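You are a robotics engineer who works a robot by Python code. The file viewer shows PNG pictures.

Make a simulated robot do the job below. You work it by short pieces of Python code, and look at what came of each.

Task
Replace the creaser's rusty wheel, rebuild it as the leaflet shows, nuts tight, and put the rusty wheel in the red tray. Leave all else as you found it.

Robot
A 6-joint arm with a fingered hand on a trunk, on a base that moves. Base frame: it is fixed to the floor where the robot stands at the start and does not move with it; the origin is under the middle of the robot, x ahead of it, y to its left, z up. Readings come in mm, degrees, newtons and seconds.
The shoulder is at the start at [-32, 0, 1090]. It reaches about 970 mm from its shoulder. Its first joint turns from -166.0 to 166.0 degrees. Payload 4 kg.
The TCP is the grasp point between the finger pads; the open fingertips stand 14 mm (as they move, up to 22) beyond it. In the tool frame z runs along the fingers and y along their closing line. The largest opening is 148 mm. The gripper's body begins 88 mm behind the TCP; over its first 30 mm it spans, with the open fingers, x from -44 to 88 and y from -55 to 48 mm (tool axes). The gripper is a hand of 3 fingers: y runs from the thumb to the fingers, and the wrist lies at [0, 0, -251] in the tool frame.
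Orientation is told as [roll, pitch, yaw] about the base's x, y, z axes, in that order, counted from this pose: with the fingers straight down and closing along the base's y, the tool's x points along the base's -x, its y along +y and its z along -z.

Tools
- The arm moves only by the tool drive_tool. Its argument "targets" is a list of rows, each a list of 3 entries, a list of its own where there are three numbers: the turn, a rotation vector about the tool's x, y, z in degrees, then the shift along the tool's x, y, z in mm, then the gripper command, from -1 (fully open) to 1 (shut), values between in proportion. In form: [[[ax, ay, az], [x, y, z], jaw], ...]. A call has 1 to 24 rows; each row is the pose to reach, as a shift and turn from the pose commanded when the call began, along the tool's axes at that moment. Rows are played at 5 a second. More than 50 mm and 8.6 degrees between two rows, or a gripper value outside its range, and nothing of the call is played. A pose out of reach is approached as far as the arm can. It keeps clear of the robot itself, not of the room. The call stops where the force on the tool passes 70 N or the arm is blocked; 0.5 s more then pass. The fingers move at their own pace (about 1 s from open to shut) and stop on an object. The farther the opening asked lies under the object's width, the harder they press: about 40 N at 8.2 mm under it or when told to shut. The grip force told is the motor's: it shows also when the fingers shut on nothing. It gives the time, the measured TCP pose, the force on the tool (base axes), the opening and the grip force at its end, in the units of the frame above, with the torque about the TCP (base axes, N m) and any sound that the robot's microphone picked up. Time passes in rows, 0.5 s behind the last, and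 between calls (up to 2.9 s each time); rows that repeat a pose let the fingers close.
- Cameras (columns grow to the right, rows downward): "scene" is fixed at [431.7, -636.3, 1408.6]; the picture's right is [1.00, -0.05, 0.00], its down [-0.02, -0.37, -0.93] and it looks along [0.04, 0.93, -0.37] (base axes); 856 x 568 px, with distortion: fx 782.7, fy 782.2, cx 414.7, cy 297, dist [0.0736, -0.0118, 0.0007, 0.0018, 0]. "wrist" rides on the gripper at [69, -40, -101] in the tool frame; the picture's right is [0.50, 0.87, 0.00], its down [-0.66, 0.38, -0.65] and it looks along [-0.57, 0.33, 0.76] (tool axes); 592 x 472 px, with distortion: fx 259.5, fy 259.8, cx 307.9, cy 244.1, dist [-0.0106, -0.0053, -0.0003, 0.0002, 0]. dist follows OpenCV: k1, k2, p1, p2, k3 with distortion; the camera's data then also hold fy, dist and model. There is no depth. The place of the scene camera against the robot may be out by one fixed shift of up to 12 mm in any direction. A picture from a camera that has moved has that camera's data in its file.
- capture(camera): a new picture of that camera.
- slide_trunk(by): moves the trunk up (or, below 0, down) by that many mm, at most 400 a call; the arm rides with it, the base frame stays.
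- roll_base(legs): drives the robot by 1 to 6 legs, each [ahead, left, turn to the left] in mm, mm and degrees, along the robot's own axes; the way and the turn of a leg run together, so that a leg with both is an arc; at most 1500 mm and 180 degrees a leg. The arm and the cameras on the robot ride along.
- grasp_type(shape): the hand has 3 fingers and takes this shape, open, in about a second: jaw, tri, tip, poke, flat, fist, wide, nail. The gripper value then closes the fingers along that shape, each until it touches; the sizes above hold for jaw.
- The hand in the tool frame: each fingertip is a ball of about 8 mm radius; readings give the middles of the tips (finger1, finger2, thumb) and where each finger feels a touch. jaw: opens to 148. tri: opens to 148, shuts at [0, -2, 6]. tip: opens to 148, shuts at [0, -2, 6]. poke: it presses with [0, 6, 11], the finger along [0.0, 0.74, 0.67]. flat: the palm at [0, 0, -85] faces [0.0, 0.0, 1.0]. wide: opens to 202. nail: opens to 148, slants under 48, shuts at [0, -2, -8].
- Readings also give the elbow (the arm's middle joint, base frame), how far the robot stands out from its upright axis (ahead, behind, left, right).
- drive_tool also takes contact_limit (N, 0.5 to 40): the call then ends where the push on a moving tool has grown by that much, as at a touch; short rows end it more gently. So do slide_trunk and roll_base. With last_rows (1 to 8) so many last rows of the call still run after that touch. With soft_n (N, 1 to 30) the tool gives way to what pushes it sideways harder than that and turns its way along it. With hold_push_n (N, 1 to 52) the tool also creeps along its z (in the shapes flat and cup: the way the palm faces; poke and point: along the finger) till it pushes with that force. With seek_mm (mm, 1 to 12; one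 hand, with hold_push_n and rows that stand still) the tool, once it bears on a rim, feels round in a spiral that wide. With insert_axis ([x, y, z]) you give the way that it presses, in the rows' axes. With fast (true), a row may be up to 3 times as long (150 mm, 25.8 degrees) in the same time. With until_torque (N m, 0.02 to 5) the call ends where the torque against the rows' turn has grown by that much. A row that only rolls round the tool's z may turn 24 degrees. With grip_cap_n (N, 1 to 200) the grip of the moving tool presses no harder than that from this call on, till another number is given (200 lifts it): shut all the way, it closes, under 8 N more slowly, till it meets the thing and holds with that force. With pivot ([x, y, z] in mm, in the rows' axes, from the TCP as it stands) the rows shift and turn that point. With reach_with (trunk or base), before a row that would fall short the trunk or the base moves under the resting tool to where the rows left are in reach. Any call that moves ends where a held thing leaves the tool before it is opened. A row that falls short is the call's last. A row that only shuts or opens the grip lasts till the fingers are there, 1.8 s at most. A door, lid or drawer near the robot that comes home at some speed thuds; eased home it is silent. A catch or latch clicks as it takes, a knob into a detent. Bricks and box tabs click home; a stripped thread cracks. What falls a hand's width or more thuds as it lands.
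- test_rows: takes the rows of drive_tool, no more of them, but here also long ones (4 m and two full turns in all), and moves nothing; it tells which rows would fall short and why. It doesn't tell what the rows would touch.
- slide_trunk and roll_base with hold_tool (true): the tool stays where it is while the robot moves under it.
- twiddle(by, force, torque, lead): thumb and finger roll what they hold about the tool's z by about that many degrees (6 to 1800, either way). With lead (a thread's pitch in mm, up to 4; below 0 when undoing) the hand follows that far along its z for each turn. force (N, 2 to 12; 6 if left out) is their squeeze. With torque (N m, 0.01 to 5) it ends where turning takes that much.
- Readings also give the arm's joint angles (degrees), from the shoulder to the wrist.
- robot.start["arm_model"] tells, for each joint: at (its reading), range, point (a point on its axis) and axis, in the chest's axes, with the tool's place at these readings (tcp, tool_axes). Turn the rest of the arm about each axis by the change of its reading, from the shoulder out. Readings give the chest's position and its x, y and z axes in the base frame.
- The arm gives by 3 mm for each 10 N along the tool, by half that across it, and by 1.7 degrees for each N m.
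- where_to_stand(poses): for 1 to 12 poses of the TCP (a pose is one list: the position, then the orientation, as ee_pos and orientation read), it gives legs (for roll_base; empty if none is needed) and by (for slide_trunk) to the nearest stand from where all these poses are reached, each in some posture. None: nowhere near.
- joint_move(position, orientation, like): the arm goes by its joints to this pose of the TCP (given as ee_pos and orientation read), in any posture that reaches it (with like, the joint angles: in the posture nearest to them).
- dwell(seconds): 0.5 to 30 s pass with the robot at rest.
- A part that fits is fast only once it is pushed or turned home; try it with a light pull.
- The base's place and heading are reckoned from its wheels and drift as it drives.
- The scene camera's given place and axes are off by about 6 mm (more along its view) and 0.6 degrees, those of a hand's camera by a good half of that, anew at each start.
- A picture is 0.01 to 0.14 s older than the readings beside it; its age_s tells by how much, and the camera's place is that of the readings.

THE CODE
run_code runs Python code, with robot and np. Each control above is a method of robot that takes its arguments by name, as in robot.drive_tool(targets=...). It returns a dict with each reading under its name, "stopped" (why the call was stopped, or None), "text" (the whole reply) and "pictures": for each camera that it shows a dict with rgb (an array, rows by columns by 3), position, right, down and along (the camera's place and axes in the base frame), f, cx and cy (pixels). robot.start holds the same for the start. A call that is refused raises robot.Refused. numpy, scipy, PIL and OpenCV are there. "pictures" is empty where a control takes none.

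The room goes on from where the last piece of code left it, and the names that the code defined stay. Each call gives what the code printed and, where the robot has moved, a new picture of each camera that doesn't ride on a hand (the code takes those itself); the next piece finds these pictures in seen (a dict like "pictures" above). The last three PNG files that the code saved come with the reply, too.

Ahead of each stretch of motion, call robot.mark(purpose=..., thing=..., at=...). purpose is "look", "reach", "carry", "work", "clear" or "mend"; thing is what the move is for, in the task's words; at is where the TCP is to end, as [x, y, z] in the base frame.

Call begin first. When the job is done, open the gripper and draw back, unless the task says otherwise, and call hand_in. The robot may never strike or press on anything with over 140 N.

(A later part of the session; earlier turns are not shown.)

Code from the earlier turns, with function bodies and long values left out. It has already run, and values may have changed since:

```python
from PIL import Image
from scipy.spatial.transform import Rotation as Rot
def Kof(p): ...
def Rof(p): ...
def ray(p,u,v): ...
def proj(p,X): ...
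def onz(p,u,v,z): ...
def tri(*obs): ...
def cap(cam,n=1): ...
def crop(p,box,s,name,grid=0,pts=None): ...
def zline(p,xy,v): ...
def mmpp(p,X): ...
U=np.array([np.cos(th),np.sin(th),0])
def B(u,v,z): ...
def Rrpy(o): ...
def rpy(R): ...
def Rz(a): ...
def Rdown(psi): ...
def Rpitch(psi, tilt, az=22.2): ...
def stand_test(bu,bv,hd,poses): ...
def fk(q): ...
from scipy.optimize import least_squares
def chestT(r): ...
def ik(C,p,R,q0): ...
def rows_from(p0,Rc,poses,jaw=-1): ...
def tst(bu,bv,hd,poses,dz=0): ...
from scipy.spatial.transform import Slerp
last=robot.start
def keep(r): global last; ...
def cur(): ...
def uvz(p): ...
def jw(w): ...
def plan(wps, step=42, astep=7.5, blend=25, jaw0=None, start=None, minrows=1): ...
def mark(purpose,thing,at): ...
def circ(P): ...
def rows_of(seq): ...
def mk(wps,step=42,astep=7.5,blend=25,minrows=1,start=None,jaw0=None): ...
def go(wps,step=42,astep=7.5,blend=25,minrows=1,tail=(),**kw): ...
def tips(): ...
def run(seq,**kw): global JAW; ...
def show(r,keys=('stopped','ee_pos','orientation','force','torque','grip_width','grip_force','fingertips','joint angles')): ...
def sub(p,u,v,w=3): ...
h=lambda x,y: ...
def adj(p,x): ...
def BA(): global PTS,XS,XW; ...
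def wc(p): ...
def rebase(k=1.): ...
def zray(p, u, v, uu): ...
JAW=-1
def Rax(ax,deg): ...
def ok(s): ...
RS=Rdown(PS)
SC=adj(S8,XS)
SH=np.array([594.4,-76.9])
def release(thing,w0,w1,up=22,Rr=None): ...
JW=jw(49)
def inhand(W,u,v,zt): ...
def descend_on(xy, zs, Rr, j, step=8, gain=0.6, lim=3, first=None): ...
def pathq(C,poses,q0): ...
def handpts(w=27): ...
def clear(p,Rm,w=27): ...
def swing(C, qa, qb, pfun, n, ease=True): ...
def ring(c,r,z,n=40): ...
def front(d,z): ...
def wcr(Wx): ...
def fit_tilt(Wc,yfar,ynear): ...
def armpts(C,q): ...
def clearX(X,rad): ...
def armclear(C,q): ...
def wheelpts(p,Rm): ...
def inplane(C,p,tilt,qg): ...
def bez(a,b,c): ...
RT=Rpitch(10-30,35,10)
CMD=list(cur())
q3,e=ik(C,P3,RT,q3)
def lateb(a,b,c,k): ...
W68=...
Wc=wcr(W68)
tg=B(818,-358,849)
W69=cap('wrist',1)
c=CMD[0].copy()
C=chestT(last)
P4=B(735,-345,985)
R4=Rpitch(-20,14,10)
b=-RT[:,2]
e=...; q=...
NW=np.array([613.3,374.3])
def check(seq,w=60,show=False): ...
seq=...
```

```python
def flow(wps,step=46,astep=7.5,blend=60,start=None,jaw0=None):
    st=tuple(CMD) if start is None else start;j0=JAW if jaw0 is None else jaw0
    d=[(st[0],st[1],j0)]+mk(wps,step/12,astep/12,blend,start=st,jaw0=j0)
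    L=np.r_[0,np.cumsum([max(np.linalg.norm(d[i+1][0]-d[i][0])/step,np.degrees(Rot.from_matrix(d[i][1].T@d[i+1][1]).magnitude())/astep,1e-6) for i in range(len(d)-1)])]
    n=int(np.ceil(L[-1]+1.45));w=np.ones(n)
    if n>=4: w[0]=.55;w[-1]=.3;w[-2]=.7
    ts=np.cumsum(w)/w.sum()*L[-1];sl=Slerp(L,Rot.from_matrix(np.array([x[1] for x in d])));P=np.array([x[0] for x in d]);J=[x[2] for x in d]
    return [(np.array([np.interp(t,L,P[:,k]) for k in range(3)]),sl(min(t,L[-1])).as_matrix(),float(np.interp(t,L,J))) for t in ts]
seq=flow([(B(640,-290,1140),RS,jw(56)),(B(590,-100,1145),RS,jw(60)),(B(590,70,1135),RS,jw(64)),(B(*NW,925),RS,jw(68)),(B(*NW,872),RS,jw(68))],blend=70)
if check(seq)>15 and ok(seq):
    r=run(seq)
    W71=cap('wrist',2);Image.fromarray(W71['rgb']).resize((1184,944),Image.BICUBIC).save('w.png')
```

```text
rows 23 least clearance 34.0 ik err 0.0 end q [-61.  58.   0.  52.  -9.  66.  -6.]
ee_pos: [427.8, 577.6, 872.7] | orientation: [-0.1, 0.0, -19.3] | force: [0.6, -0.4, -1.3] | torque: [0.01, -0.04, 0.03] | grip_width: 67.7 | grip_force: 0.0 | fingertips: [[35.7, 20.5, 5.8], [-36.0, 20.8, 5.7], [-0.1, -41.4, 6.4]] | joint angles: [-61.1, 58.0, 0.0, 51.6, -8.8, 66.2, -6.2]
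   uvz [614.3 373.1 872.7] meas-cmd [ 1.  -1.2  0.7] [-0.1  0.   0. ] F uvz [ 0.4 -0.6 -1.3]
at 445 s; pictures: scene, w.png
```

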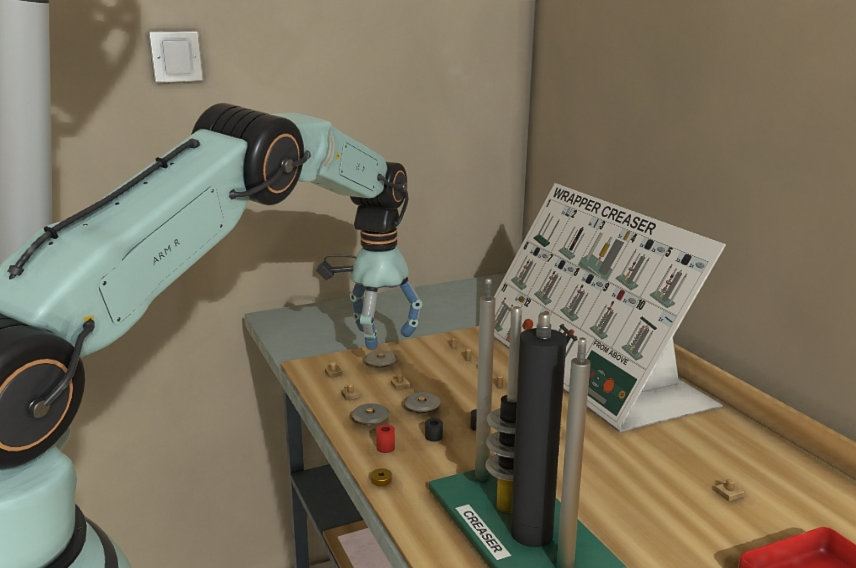

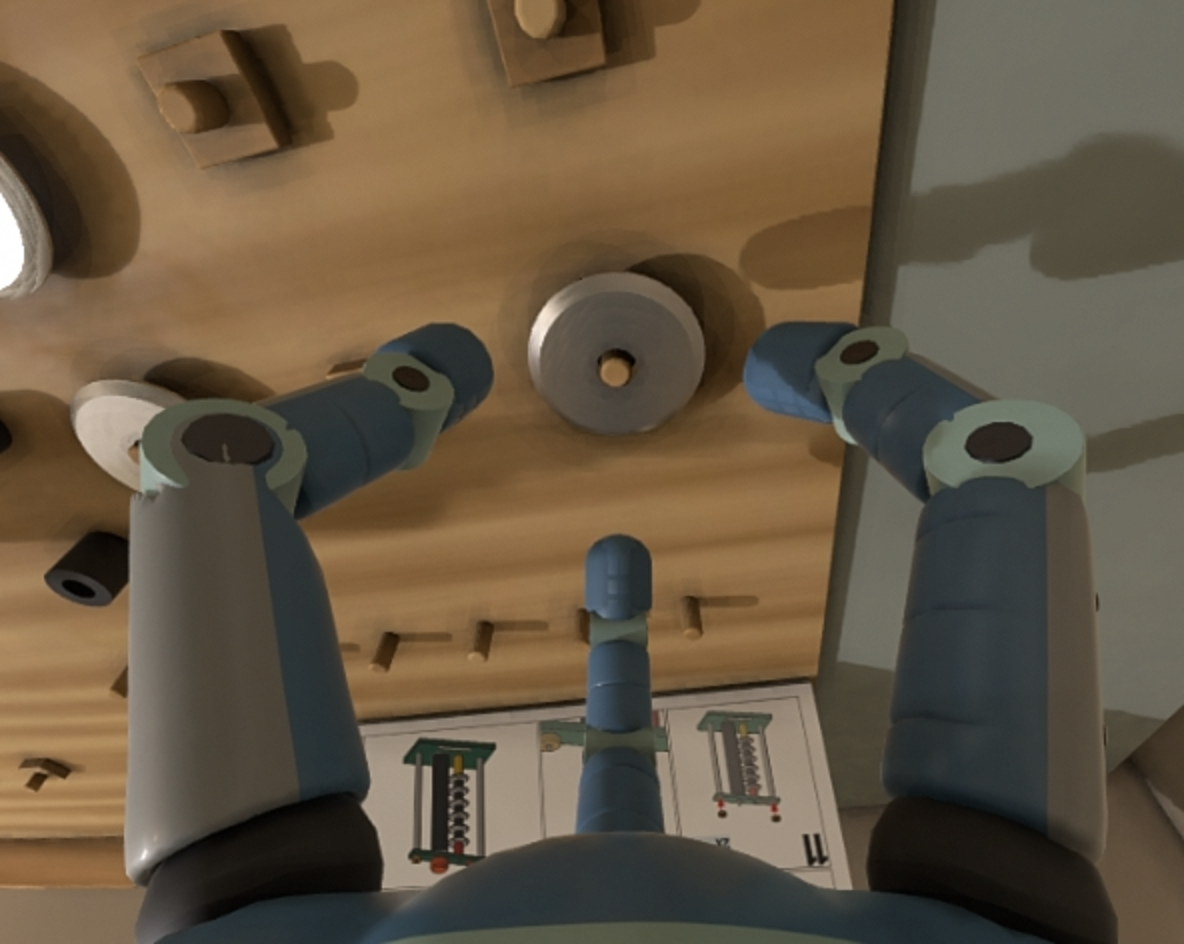

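```python
Wc=wcr(W71)
print('peg',uvz(onz(Wc,*h(615.5,371),826)),'by picture pose',uvz(onz(wc(W71),*h(615.5,371),826)))
print('free peg a',uvz(onz(Wc,*h(178,106),826)),'b',uvz(onz(Wc,*h(540,14),826)))
def fitring(Wc,ext,r,z0,c0,fixz=False):
    # ext: left,right,top,bottom of the outline in px
    def f(x):
        uv=proj(Wc,ring(x[:2],r,z0 if fixz else x[2],180));return np.r_[uv[:,0].min(),uv[:,0].max(),uv[:,1].min(),uv[:,1].max()]-ext
    s=least_squares(f,[*c0,z0]);return s.x,s.fun
x,res=fitring(Wc,np.array([263.7,352.3,135.6,217.2]),28,820.5,NW,True);print(x,res)
crop(W71,(250,120,370,230),8,'w.png',grid=10,pts=proj(Wc,np.vstack([ring(x[:2],28,820.5),ring(x[:2],24.2,824.5),ring(x[:2],6.65,824.5,16)])))
```

```text
peg [614.2 373.2 826. ] by picture pose [611.9 373.4 826. ]
free peg a [526.1 287.1 826. ] b [528.6 374.4 826. ]
[613.8 373.7 820.5] [ 0.7 -0.7  0.5 -1. ]
at 445 s; pictures: w.png
```

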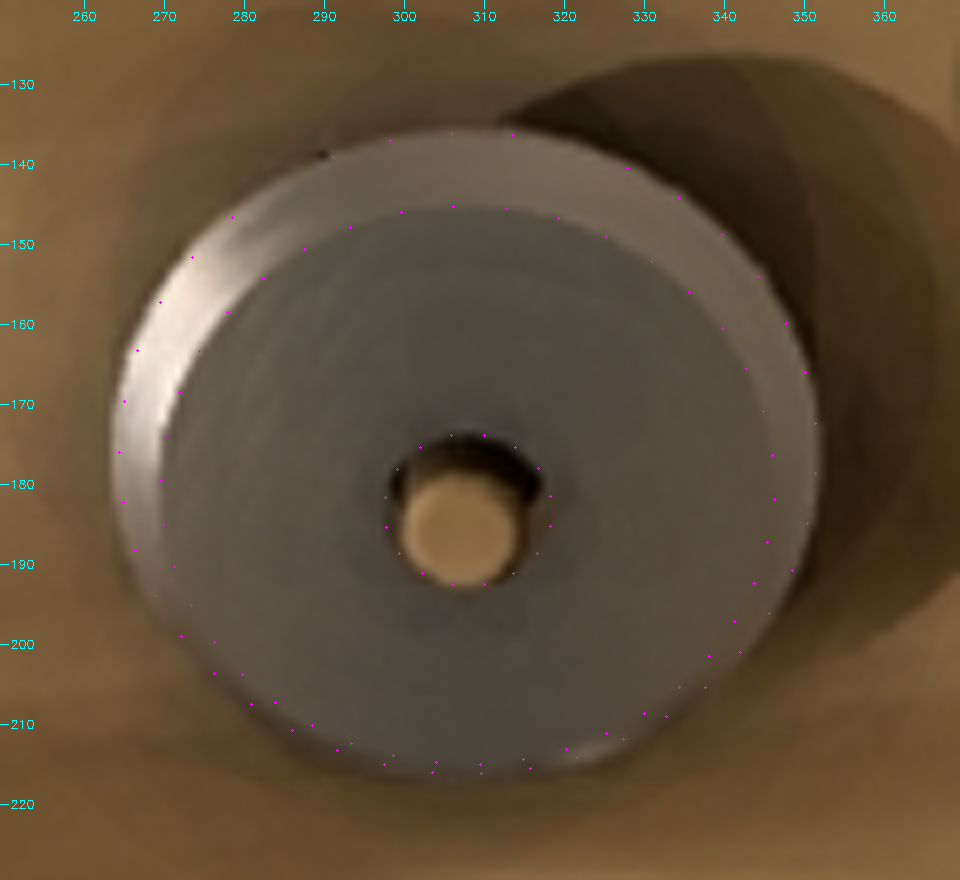

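```python
NW=np.array([613.8,373.6])
r=descend_on(NW,[842,825.2],RS,jw(65),step=10)
tips()
W72=cap('wrist',2);crop(W72,(220,160,400,320),5,'w.png',grid=10)
```

```text
ee_pos: [427.2, 577.4, 842.7] | orientation: [-0.1, 0.0, -19.3] | force: [0.4, -0.7, -0.6] | torque: [0.0, 0.01, 0.0] | grip_width: 65.8 | grip_force: 0.1 | fingertips: [[34.7, 19.7, 6.6], [-35.1, 19.8, 6.1], [0.2, -39.7, 5.9]] | joint angles: [-60.8, 60.3, 0.0, 52.2, -8.9, 63.3, -6.1]
   uvz [613.7 373.2 842.7] meas-cmd [ 0.7 -1.1  0.7] [-0.1  0.   0. ] F uvz [ 0.1 -0.8 -0.6]
ee_pos: [426.0, 576.3, 825.2] | orientation: [-0.1, 0.0, -19.3] | force: [-0.8, -0.5, 0.3] | torque: [0.01, 0.03, 0.01] | grip_width: 65.8 | grip_force: 0.1 | fingertips: [[34.7, 19.7, 6.6], [-35.1, 19.8, 6.1], [0.2, -39.7, 5.9]] | joint angles: [-60.7, 61.6, 0.0, 52.3, -9.0, 61.8, -6.0]
   uvz [612.2 372.6 825.2] meas-cmd [-0.8 -1.7  0. ] [-0.1  0.   0. ] F uvz [-0.9 -0.2  0.3]
   tips centre uvz [612.5 372.7 819. ] r 40.0 z [818.6 819.1 819.4]
at 448 s; pictures: scene, w.png
```

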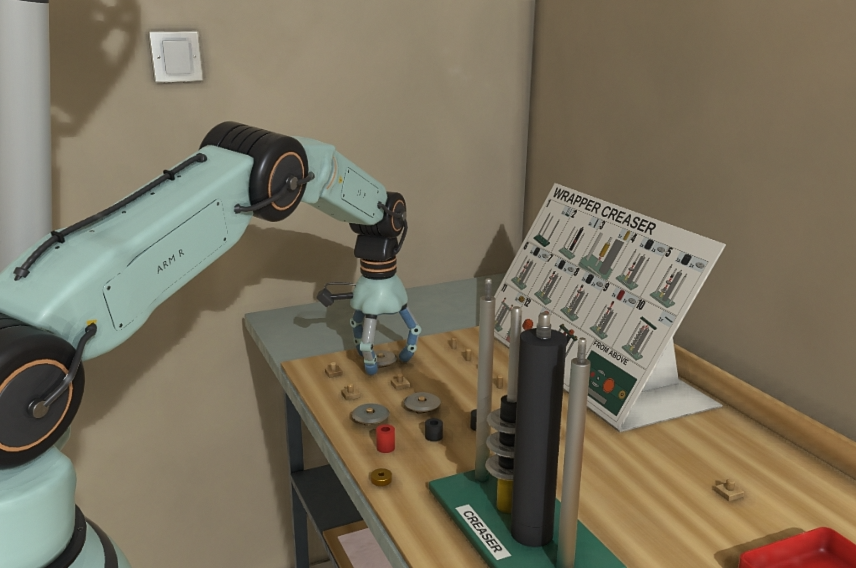

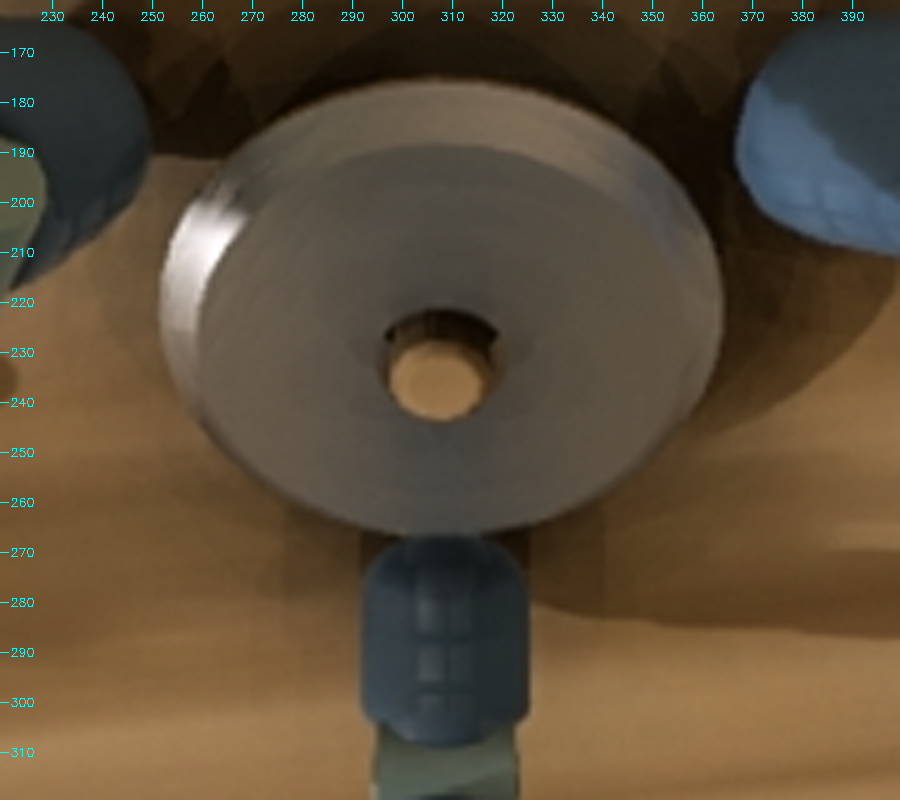

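```python
c=CMD[0].copy()+U*.6
r=run([(c,RS,jw(59)),(c,RS,JW),(c,RS,JW),(c,RS,JW)],grip_cap_n=7)
W73=cap('wrist',1);crop(W73,(220,160,400,320),4,'w0.png',grid=10)
print(last['touch'] if 'touch' in last else None)
if 5<last['grip_force'] and 50<last['grip_width']<58:
    mark('carry','new wheel',B(*SH,1000))
    r=go([(c+[0,0,24],RS,JW)],step=9)
    W74=cap('wrist',1);crop(W74,(220,160,400,320),4,'w.png',grid=10)
```

```text
ee_pos: [426.1, 576.4, 824.8] | orientation: [0.0, 0.0, -19.3] | force: [-0.2, 0.2, 0.8] | torque: [0.0, 0.01, 0.0] | grip_width: 52.8 | grip_force: 6.9 | fingertips: [[28.3, 15.2, 5.3], [-28.8, 15.2, 5.8], [0.0, -34.4, 4.1]] | joint angles: [-60.7, 61.6, 0.0, 52.4, -9.0, 61.8, -6.0]
   > mean force: [-0.18, 0.21, -0.31]
   > touch: [[23.3, 11.9, 4.2], [-24.5, 14.0, 4.1], [0.2, -27.7, 5.4]]
   uvz [612.3 372.7 824.8] meas-cmd [-1.3 -1.6 -0.4] [0. 0. 0.] F uvz [-0.1  0.3  0.8]
[[23.3, 11.9, 4.2], [-24.5, 14.0, 4.1], [0.2, -27.7, 5.4]]
ee_pos: [425.9, 578.2, 849.5] | orientation: [0.0, 0.0, -19.3] | force: [0.6, -0.5, -2.2] | torque: [-0.01, 0.02, -0.03] | grip_width: 53.3 | grip_force: 7.3 | fingertips: [[28.3, 15.2, 5.3], [-28.8, 15.2, 5.8], [0.0, -34.4, 4.1]] | joint angles: [-60.9, 59.5, 0.0, 52.4, -8.9, 63.9, -6.1]
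   > touch: [[23.2, 11.6, 4.2], [-23.8, 14.2, 5.0], [-0.2, -27.9, 5.1]]
   uvz [612.8 374.4 849.5] meas-cmd [-0.8  0.1  0.3] [0. 0. 0.] F uvz [ 0.4 -0.7 -2.2]
at 451 s; pictures: scene, w0.png, w.png
```

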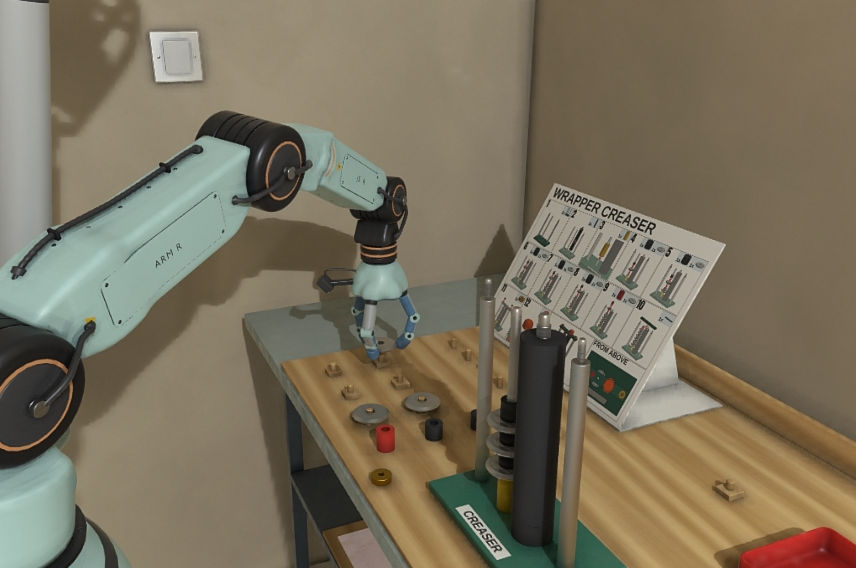

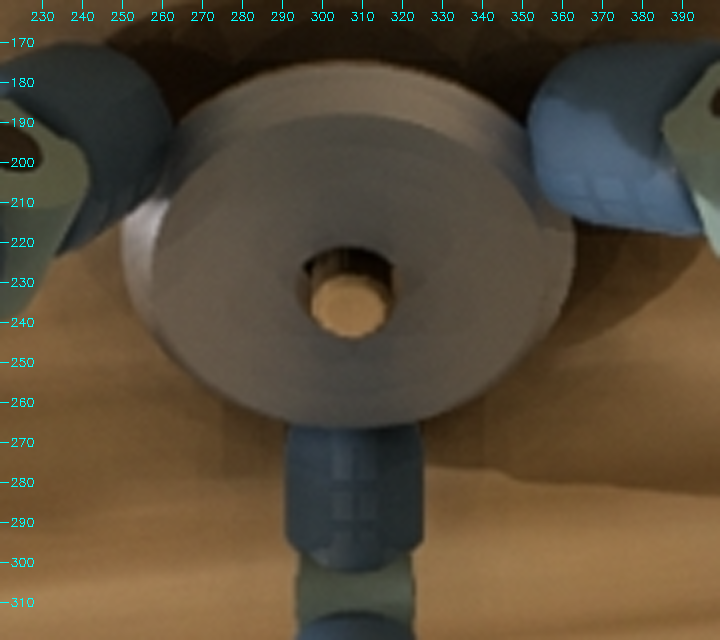

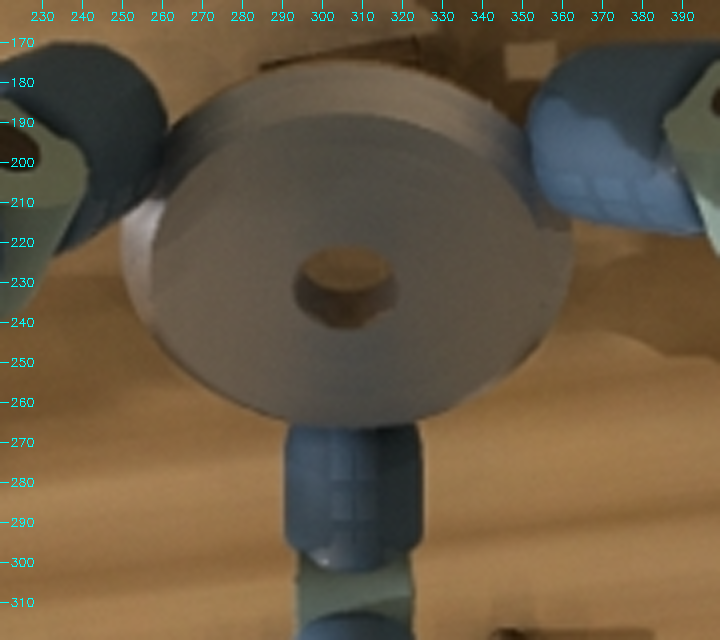

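```python
hw=inhand(W74,305.8,231,.3);print('hole in tool',hw)
off=uvz(RS@np.array([hw[0],hw[1],0]))[:2];print('off uv',off)
SH=np.array([594.4,-77.0]);T=SH-off
seq=flow([(B(612,365,900),RS,JW),(B(596,70,1140),RS,JW),(B(*T,1145),RS,JW),(B(*T,1125),RS,JW)],step=40,blend=60)
if check(seq)>10 and ok(seq):
    r=run(seq)
    W75=cap('wrist',2);Wc=wcr(W75)
    crop(W75,(220,60,400,280),5,'w.png',grid=10,pts=proj(Wc,np.vstack([ring(SH,13,968.5,20),ring(SH,28,941),ring(SH,6,968.5,12)])))
```

```text
hole in tool [-0.8 -0.3  0.3]
off uv [ 0.4 -0.8]
rows 17 least clearance 26.0 ik err 0.0 end q [-21.  12.   0.  84.  -3.  75. -49.]
ee_pos: [580.9, 154.9, 1123.5] | orientation: [0.0, 0.0, -19.3] | force: [1.0, 0.8, -0.6] | torque: [0.01, 0.02, 0.02] | grip_width: 52.8 | grip_force: 6.9 | fingertips: [[26.9, 14.7, 4.9], [-28.8, 15.2, 5.8], [0.0, -34.4, 4.1]] | joint angles: [-21.0, 12.9, 0.0, 83.1, -3.3, 75.4, -49.0]
   > touch: [[23.0, 12.0, 4.3], [-24.2, 13.9, 5.0], [-0.4, -29.1, 4.7]]
   uvz [ 596.4  -76.1 1123.5] meas-cmd [ 2.4  0.1 -1.5] [0. 0. 0.] F uvz [ 1.2  0.4 -0.6]
at 455 s; pictures: scene, w.png
```

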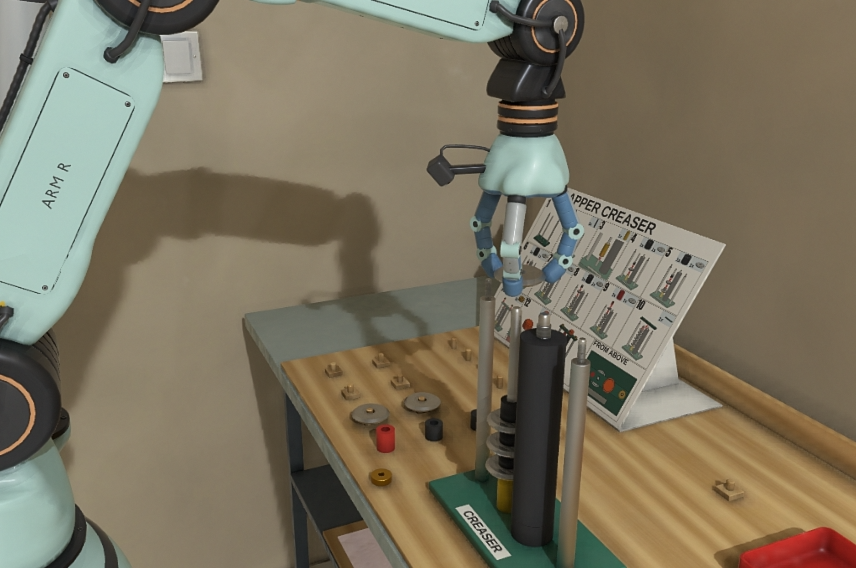

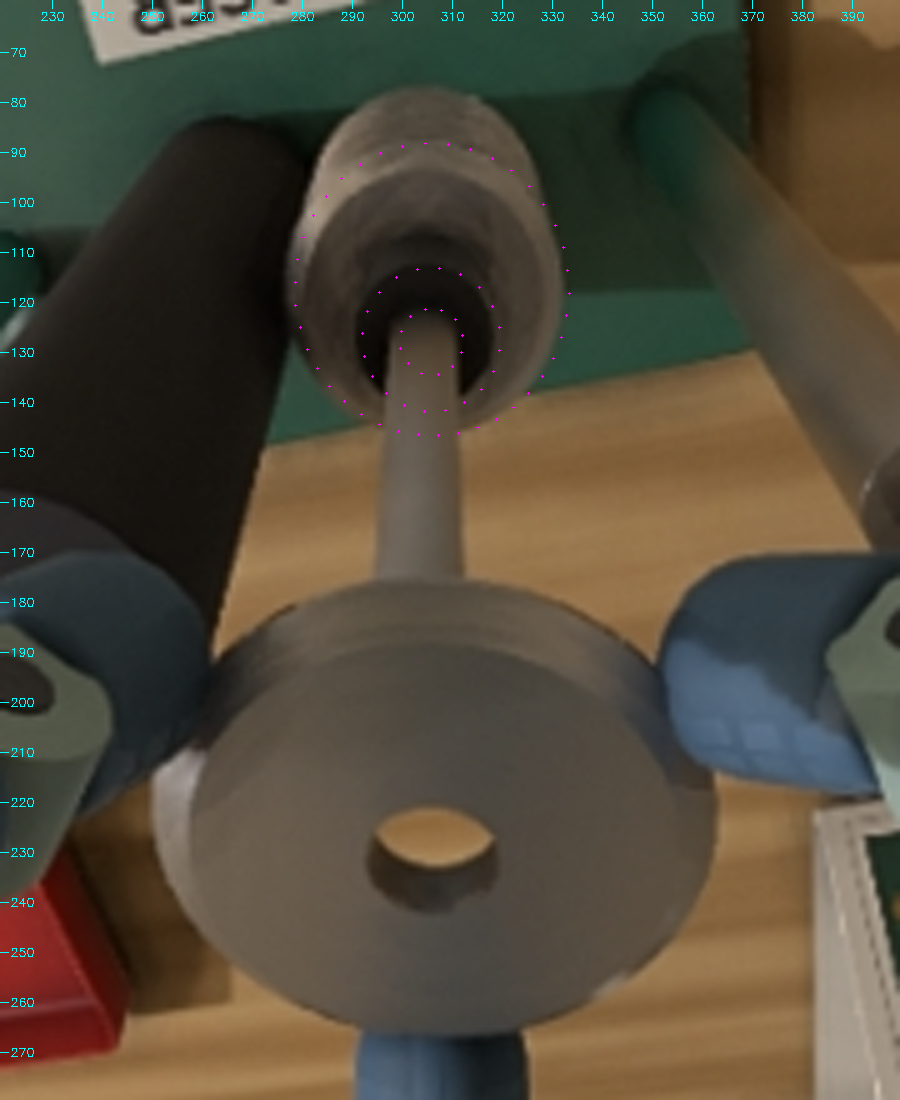

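```python
def shaft_col(Wx,row,c0=305,half=22):
    g=Wx['rgb'][row-1:row+2,c0-half:c0+half].astype(float).mean(0);d=np.linalg.norm(np.diff(g,axis=0),axis=1)
    def pk(a,b):
        i=a+np.argmax(d[a:b]);w=d[i-1:i+2];return c0-half+.5+(np.arange(i-1,i+2)*w).sum()/w.sum()
    l,r_=pk(1,half-3),pk(half+2,2*half-2);return l,r_,(l+r_)/2
for row in (155,162,170):
    l,r_,m=shaft_col(W75,row);z,col=zline(Wc,B(*SH,0)[:2],row);print(row,round(l,1),round(r_,1),round(m,2),'model',round(z,1),round(col,2))
S16=cap('scene',4);p,Rm=cur();wcn=uvz(p+Rm@hw);print('wheel centre by reading',wcn)
crop(S16,(470,250,570,340),9,'s.png',grid=10,pts=proj(SC,np.vstack([ring(wcn[:2],28,wcn[2]-4),ring(wcn[:2],6.65,wcn[2],12),ring(SH,6,1079.5,12),ring(SH,6,1060,12)])))
```

```text
155 295.5 311.7 303.6 model 1032.6 305.53
162 294.7 311.8 303.25 model 1045.2 305.45
170 294.6 312.3 303.44 model 1058.2 305.36
wheel centre by reading [ 596.8  -76.9 1123.2]
at 455 s; pictures: s.png
```

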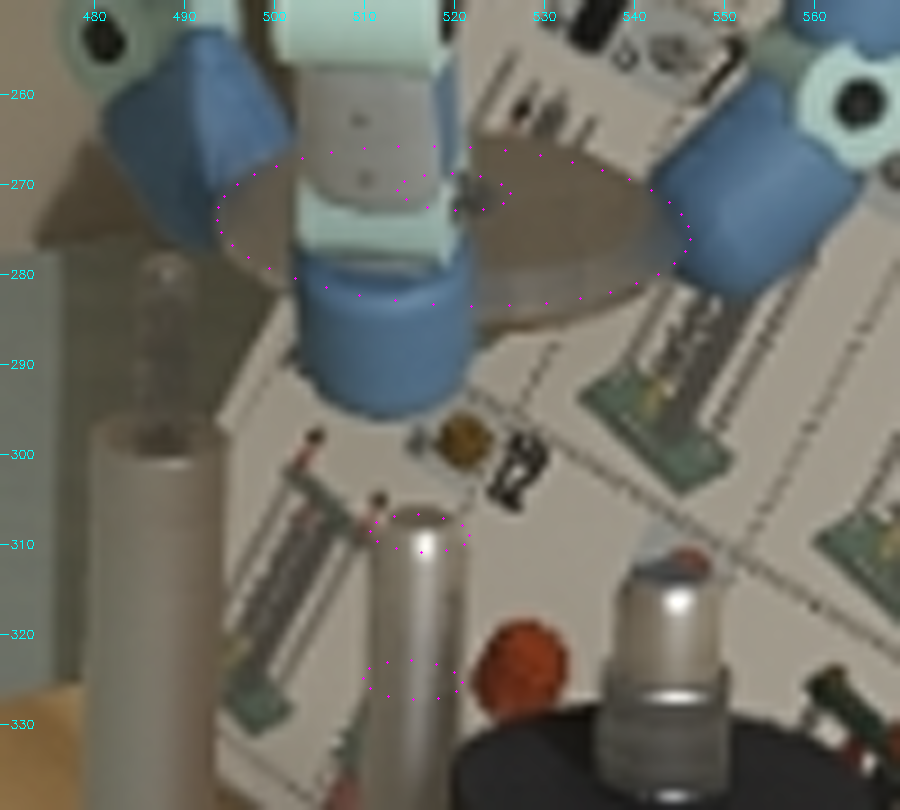

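```python
SH2=np.array([594.1,-78.3]);T=SH2-off
r=descend_on(T,[1094],RS,JW,step=10,first=.8)
W76=cap('wrist',2);Wc=wcr(W76)
for row in (155,162,170):
    l,r_,m=shaft_col(W76,row);z,col=zline(Wc,B(*SH2,0)[:2],row);print(row,round(l,1),round(r_,1),round(m,2),'model',round(z,1),round(col,2))
S17=cap('scene',4);p,Rm=cur();wcn=uvz(p+Rm@hw);print('wheel centre by reading',wcn)
crop(S17,(470,270,570,350),10,'s.png',grid=10,pts=proj(SC,np.vstack([ring(SH,28,wcn[2]-4),ring(SH,6.65,wcn[2],12),ring(SH,6,1060,12)])))
crop(W76,(220,60,400,280),4,'w.png',grid=10,pts=proj(Wc,np.vstack([ring(SH2,13,968.5,20),ring(SH2,28,941)])))
```

```text
ee_pos: [575.9, 152.5, 1094.0] | orientation: [-0.1, 0.0, -19.3] | force: [-0.3, 0.2, -1.0] | torque: [0.01, -0.03, 0.02] | grip_width: 52.4 | grip_force: 6.9 | fingertips: [[27.8, 14.1, 4.7], [-28.8, 15.2, 5.8], [0.0, -34.4, 4.1]] | joint angles: [-20.7, 13.0, 0.0, 87.8, -3.4, 70.7, -49.0]
   > touch: [[23.1, 11.9, 3.8], [-23.5, 13.8, 3.8], [-0.8, -27.1, 4.9]]
   uvz [ 590.8  -76.4 1094. ] meas-cmd [-1.  1.  0.] [-0.1  0.   0. ] F uvz [-0.2  0.3 -1. ]
155 299.5 314.5 307.01 model 991.0 305.58
162 298.6 314.7 306.66 model 1004.4 305.51
170 298.5 315.4 306.96 model 1018.2 305.43
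wheel centre by reading [ 591.2  -77.2 1093.7]
at 456 s; pictures: scene, s.png, w.png
```

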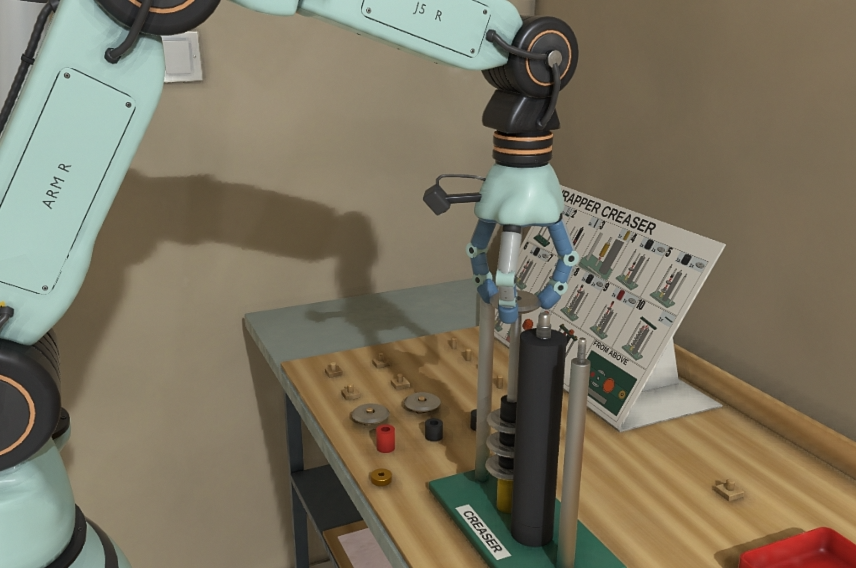

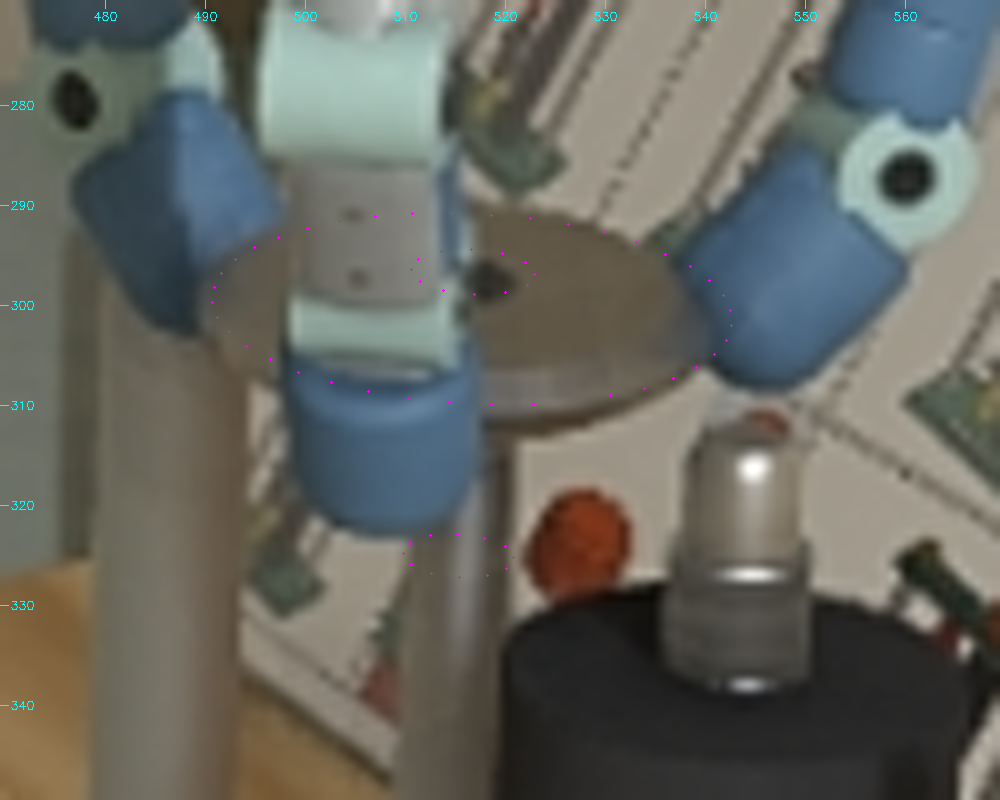

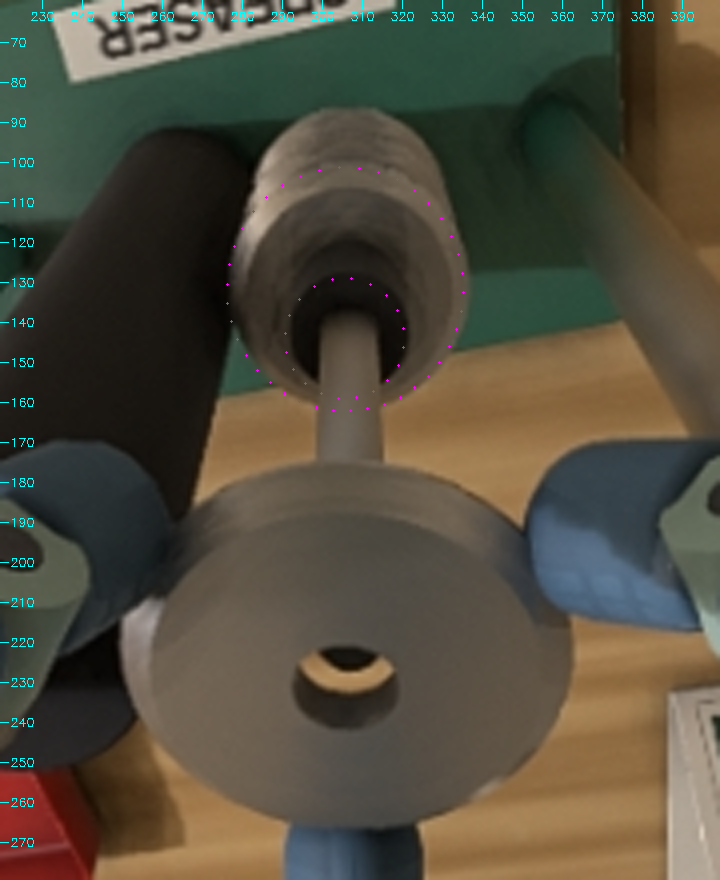

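```python
def tipfit(Wc,col,rowfar,c0,zt=1081.5):
    def f(x):
        uv=proj(Wc,np.vstack([ring(x,4,zt,90),ring(x,6,zt-2,90)]));i=uv[:,1].argmax();return [proj(Wc,B(*x,zt-1))[0]-col,uv[i,1]-rowfar]
    return least_squares(f,c0).x
crop(W76,(285,210,330,250),20,'w.png',grid=5)
s_=tipfit(Wc,306.6,226.8,SH2);print('shaft tip',s_)
hw=inhand(W76,305.9,231,.3);p,Rm=cur();print(hw,'hole',uvz(p+Rm@hw),'need',s_-uvz(p+Rm@hw)[:2])
x,res=fitring(Wc,np.array([249.3,362.6,174.7,266.2]),28,1089.7,SH2);print(x,res)
```

```text
shaft tip [593.1 -77.2]
[-0.9 -1.   0.3] hole [ 590.8  -77.7 1093.7] need [2.3 0.5]
[ 589.6  -76.7 1092.2] [-0.1  0.1  0.1 -0.1]
at 456 s; pictures: w.png
```

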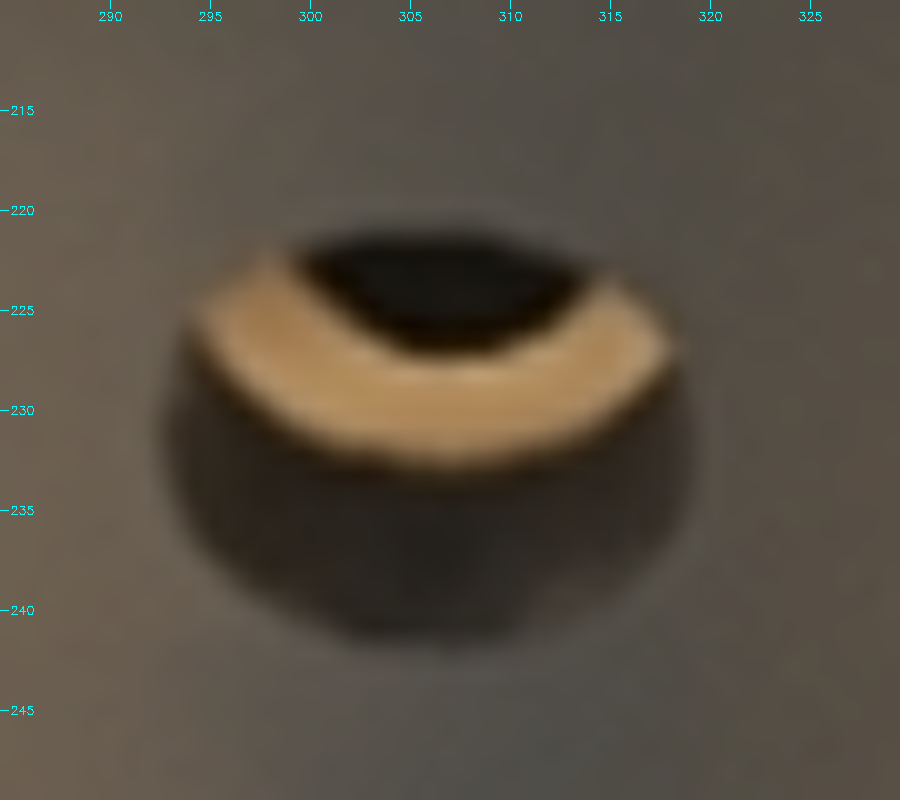

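```python
c=uvz(CMD[0])[:2]+[2.2,.3]
seq=[(B(*c,z),RS,JW) for z in (1093.5,1092.5,1091,1089.5,1088,1086.5,1085,1082,1076,1066,1055)]
r=run(seq,contact_limit=3)
W77=cap('wrist',2);crop(W77,(220,120,400,300),5,'w.png',grid=10)
```

```text
ee_pos: [578.3, 154.1, 1055.3] | orientation: [0.0, 0.0, -19.3] | force: [1.0, -0.7, -1.2] | torque: [-0.03, -0.01, -0.01] | grip_width: 52.4 | grip_force: 7.6 | fingertips: [[27.8, 14.1, 4.7], [-28.8, 15.2, 5.8], [0.0, -34.4, 4.1]] | joint angles: [-20.5, 14.9, 0.0, 91.5, -3.5, 65.0, -48.8]
   > touch: [[23.0, 12.1, 3.3], [-24.1, 12.7, 4.1], [-0.2, -28.2, 5.4]]
   uvz [ 593.7  -75.8 1055.3] meas-cmd [-0.4  1.2  0.3] [0. 0. 0.] F uvz [ 0.7 -1.  -1.2]
at 459 s; pictures: scene, w.png
```

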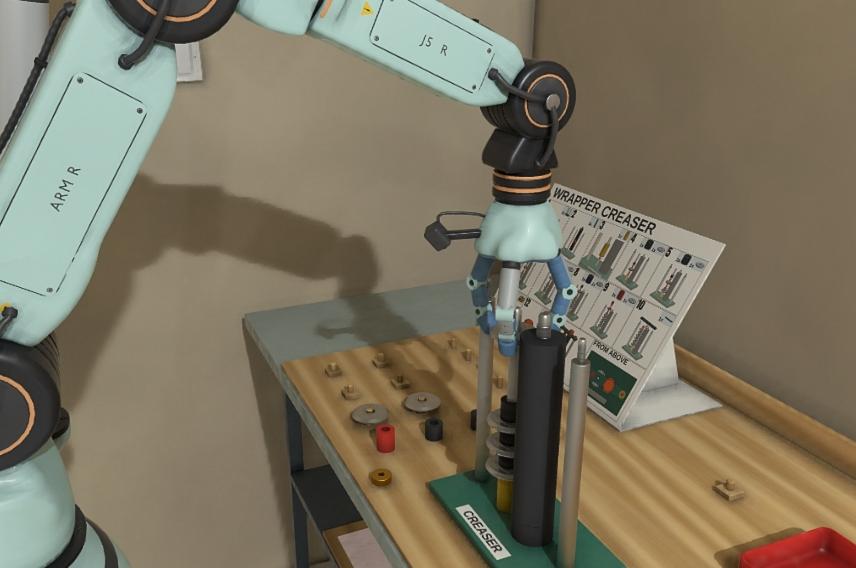

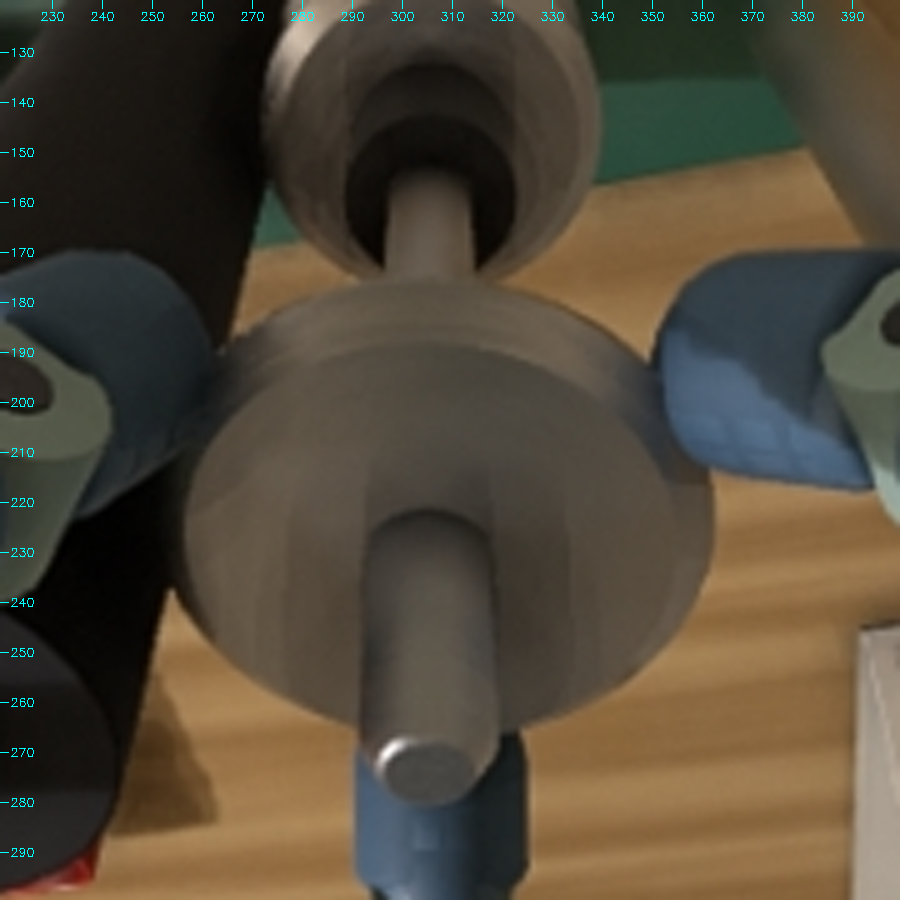

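```python
c=uvz(CMD[0])[:2]+[0,-.7]
r=run([(B(*c,z),RS,JW) for z in (1046,1034,1022,1011,1004,1000.5)],contact_limit=3)
W78=cap('wrist',1);crop(W78,(220,120,400,300),4,'w0.png',grid=10)
if not r['stopped']:
    c=CMD[0].copy();mark('clear','new wheel',c+[0,0,125])
    r=run([(c,RS,jw(58)),(c,RS,jw(63)),(c+[0,0,6],RS,jw(63))])
    W79=cap('wrist',1);crop(W79,(220,120,400,300),4,'w.png',grid=10)
    S18=cap('scene',3);crop(S18,(450,320,570,470),6,'s.png',grid=10)
```

```text
ee_pos: [579.6, 152.0, 1001.0] | orientation: [0.0, 0.0, -19.3] | force: [0.7, 0.8, -1.4] | torque: [-0.02, 0.05, -0.01] | grip_width: 51.9 | grip_force: 6.7 | fingertips: [[26.9, 15.0, 6.0], [-28.8, 15.2, 5.8], [-0.3, -33.0, 4.7]] | joint angles: [-20.0, 18.3, 0.0, 96.0, -3.7, 57.1, -48.8]
   > touch: [[23.0, 12.2, 3.3], [-24.4, 13.9, 4.4], [0.2, -28.1, 5.5]]
   uvz [ 594.1  -78.3 1001. ] meas-cmd [ 0.  -0.5  0.5] [0. 0. 0.] F uvz [ 1.   0.5 -1.4]
ee_pos: [578.9, 152.6, 1005.5] | orientation: [0.0, 0.0, -19.3] | force: [0.4, -0.9, -0.1] | torque: [0.0, -0.02, 0.0] | grip_width: 63.1 | grip_force: 0.0 | fingertips: [[34.4, 20.0, 6.2], [-34.1, 19.5, 5.0], [-0.3, -40.3, 5.9]] | joint angles: [-20.0, 18.0, 0.0, 95.5, -3.6, 57.9, -48.9]
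   uvz [ 593.6  -77.4 1005.5] meas-cmd [-0.4  0.3 -1. ] [0. 0. 0.] F uvz [ 0.  -1.  -0.1]
at 464 s; pictures: scene, w0.png, w.png, s.png
```

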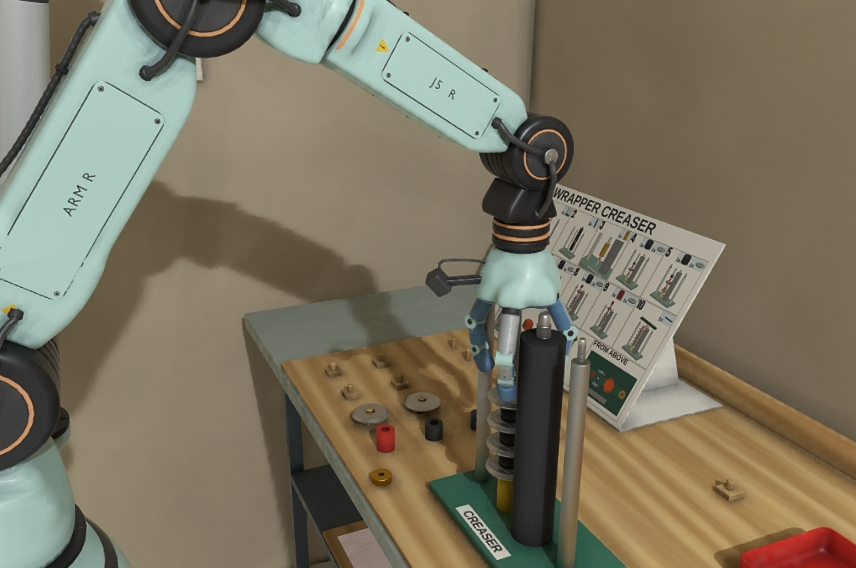

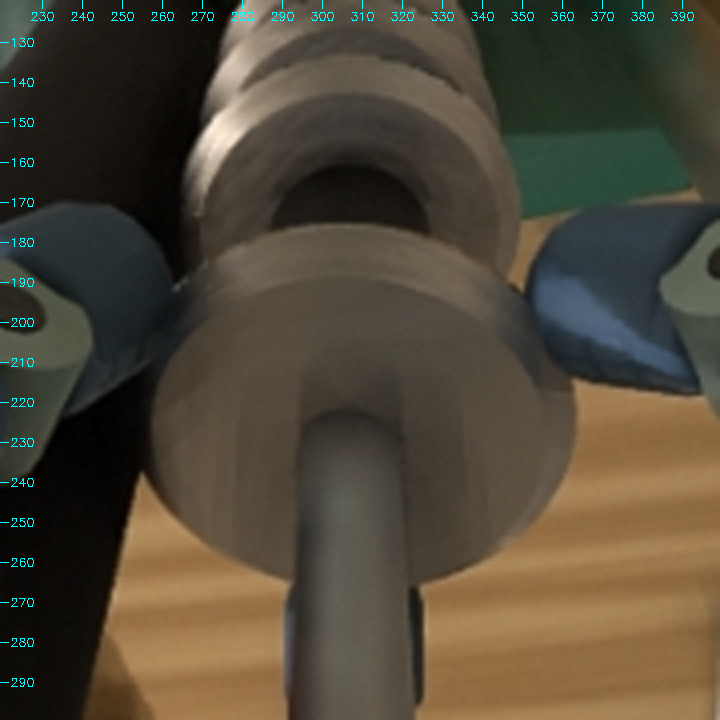

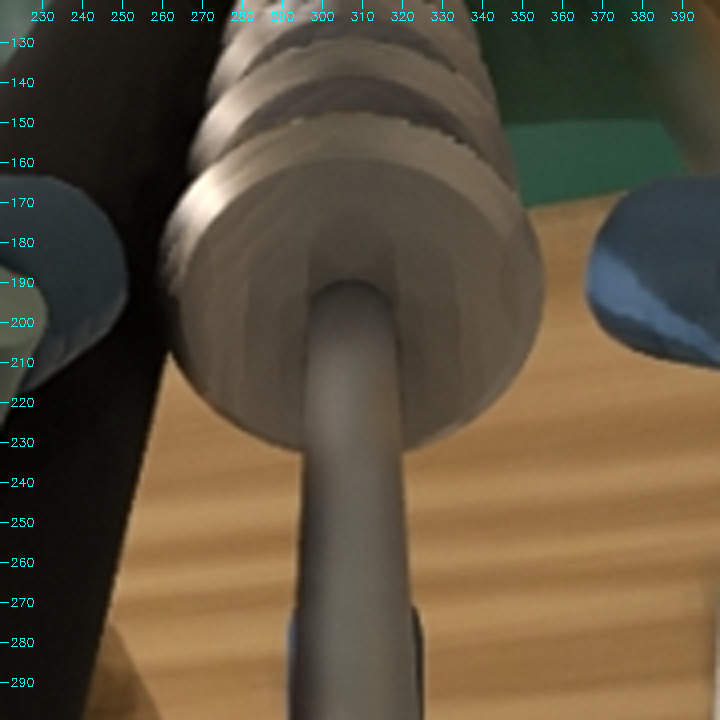

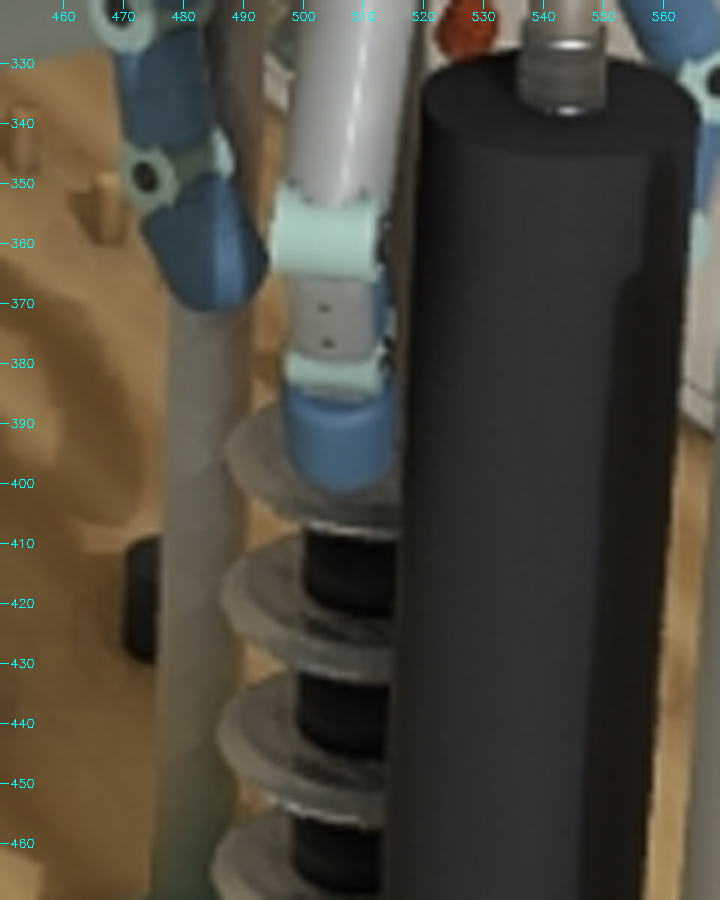

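```python
BK1=np.array([665.0,123.2])
def leave_to(xy,zh,w0,w1,Rr=None,ztop=1135,via=None):
    Rr=RS if Rr is None else Rr
    c=uvz(CMD[0])
    return flow([(B(c[0],c[1],1100),RS,jw(w0)),(B(c[0],c[1],ztop+8),RS,jw(w0)),(B((c[0]+xy[0])/2,60,ztop+5),Rr,jw((w0+w1)/2)),(B(*xy,960),Rr,jw(w1)),(B(*xy,zh),Rr,jw(w1))],step=42,blend=40)
mark('reach','black spacer',B(*BK1,831.4))
seq=leave_to(BK1,868,63,42)
check(seq,show=True)
```

```text
[ 594.  -78. 1029.] [-20.  16.   0.  94.  -4.  61. -49.] 0.0 (np.float64(1.0), 140)
[ 594.  -78. 1069.] [-20.  14.   0.  90.  -3.  67. -49.] 0.0 (np.float64(2.0), 179)
[ 594.  -78. 1109.] [-21.  13.   0.  86.  -3.  73. -49.] 0.0 (np.float64(14.0), 219)
[ 598.  -62. 1140.] [-23.  13.   0.  81.  -4.  78. -47.] 0.0 (np.float64(32.0), 250)
[ 608.  -23. 1142.] [-28.  15.   0.  78.  -4.  79. -43.] 0.0 (np.float64(36.0), 249)
[ 618.   16. 1141.] [-32.  17.   0.  75.  -5.  80. -38.] 0.0 (np.float64(32.0), 249)
[ 629.   53. 1131.] [-36.  20.   0.  72.  -5.  80. -34.] 0.0 (np.float64(36.0), 244)
[ 638.   74. 1099.] [-37.  23.   0.  73.  -6.  77. -32.] 0.0 (np.float64(34.0), 219)
[ 645.   87. 1062.] [-38.  26.   0.  74.  -6.  72. -31.] 0.0 (np.float64(35.0), 190)
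[ 652.  100. 1025.] [-39.  30.   0.  75.  -6.  68. -30.] 0.0 (np.float64(50.0), 164)
[659. 113. 987.] [-39.  33.   0.  75.  -6.  65. -29.] 0.0 (np.float64(65.0), 140)
[664. 122. 948.] [-40.  37.   0.  75.  -7.  61. -28.] 0.0 (np.float64(75.0), 117)
[665. 123. 908.] [-39.  40.   0.  77.  -7.  57. -28.] 0.0 (np.float64(77.0), 94)
[665. 123. 880.] [-39.  42.   0.  77.  -7.  54. -28.] 0.0 (np.float64(77.0), 78)
[665. 123. 868.] [-39.  43.   0.  78.  -7.  52. -27.] 0.0 (np.float64(77.0), 73)
rows 15 least clearance 1.0 ik err 0.0 end q [-39.  43.   0.  78.  -7.  52. -27.]
at 464 s; pictures: none, as the robot has not moved
```

```python
def leave_to(xy,zh,w0,w1,Rr=None,ztop=1135,zn=25):
    Rr=RS if Rr is None else Rr
    c=uvz(CMD[0]);wp=[]
    if c[2]+zn<1095: wp.append((B(c[0],c[1],c[2]+zn),RS,jw(w0)))
    return flow(wp+[(B(c[0],c[1],max(1105,c[2]+12)),RS,jw(w0)),(B(c[0],c[1],ztop+8),RS,jw(w0)),(B((c[0]+xy[0])/2,65,ztop+5),Rr,jw((w0+w1)/2)),(B(*xy,960),Rr,jw(w1)),(B(*xy,zh),Rr,jw(w1))],step=42,blend=40)
seq=leave_to(BK1,868,48,42)
if check(seq)>3 and ok(seq):
    r=run(seq)
    W80=cap('wrist',2);Wc=wcr(W80);crop(W80,(250,140,370,250),8,'w.png',grid=10,pts=proj(Wc,np.vstack([ring(BK1,13,832.5,24),ring(BK1,6.3,832.5,12)])))
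```

```text
rows 15 least clearance 0.0 ik err 0.0 end q [-39.  43.   0.  78.  -7.  52. -27.]
at 464 s; pictures: none, as the robot has not moved
```

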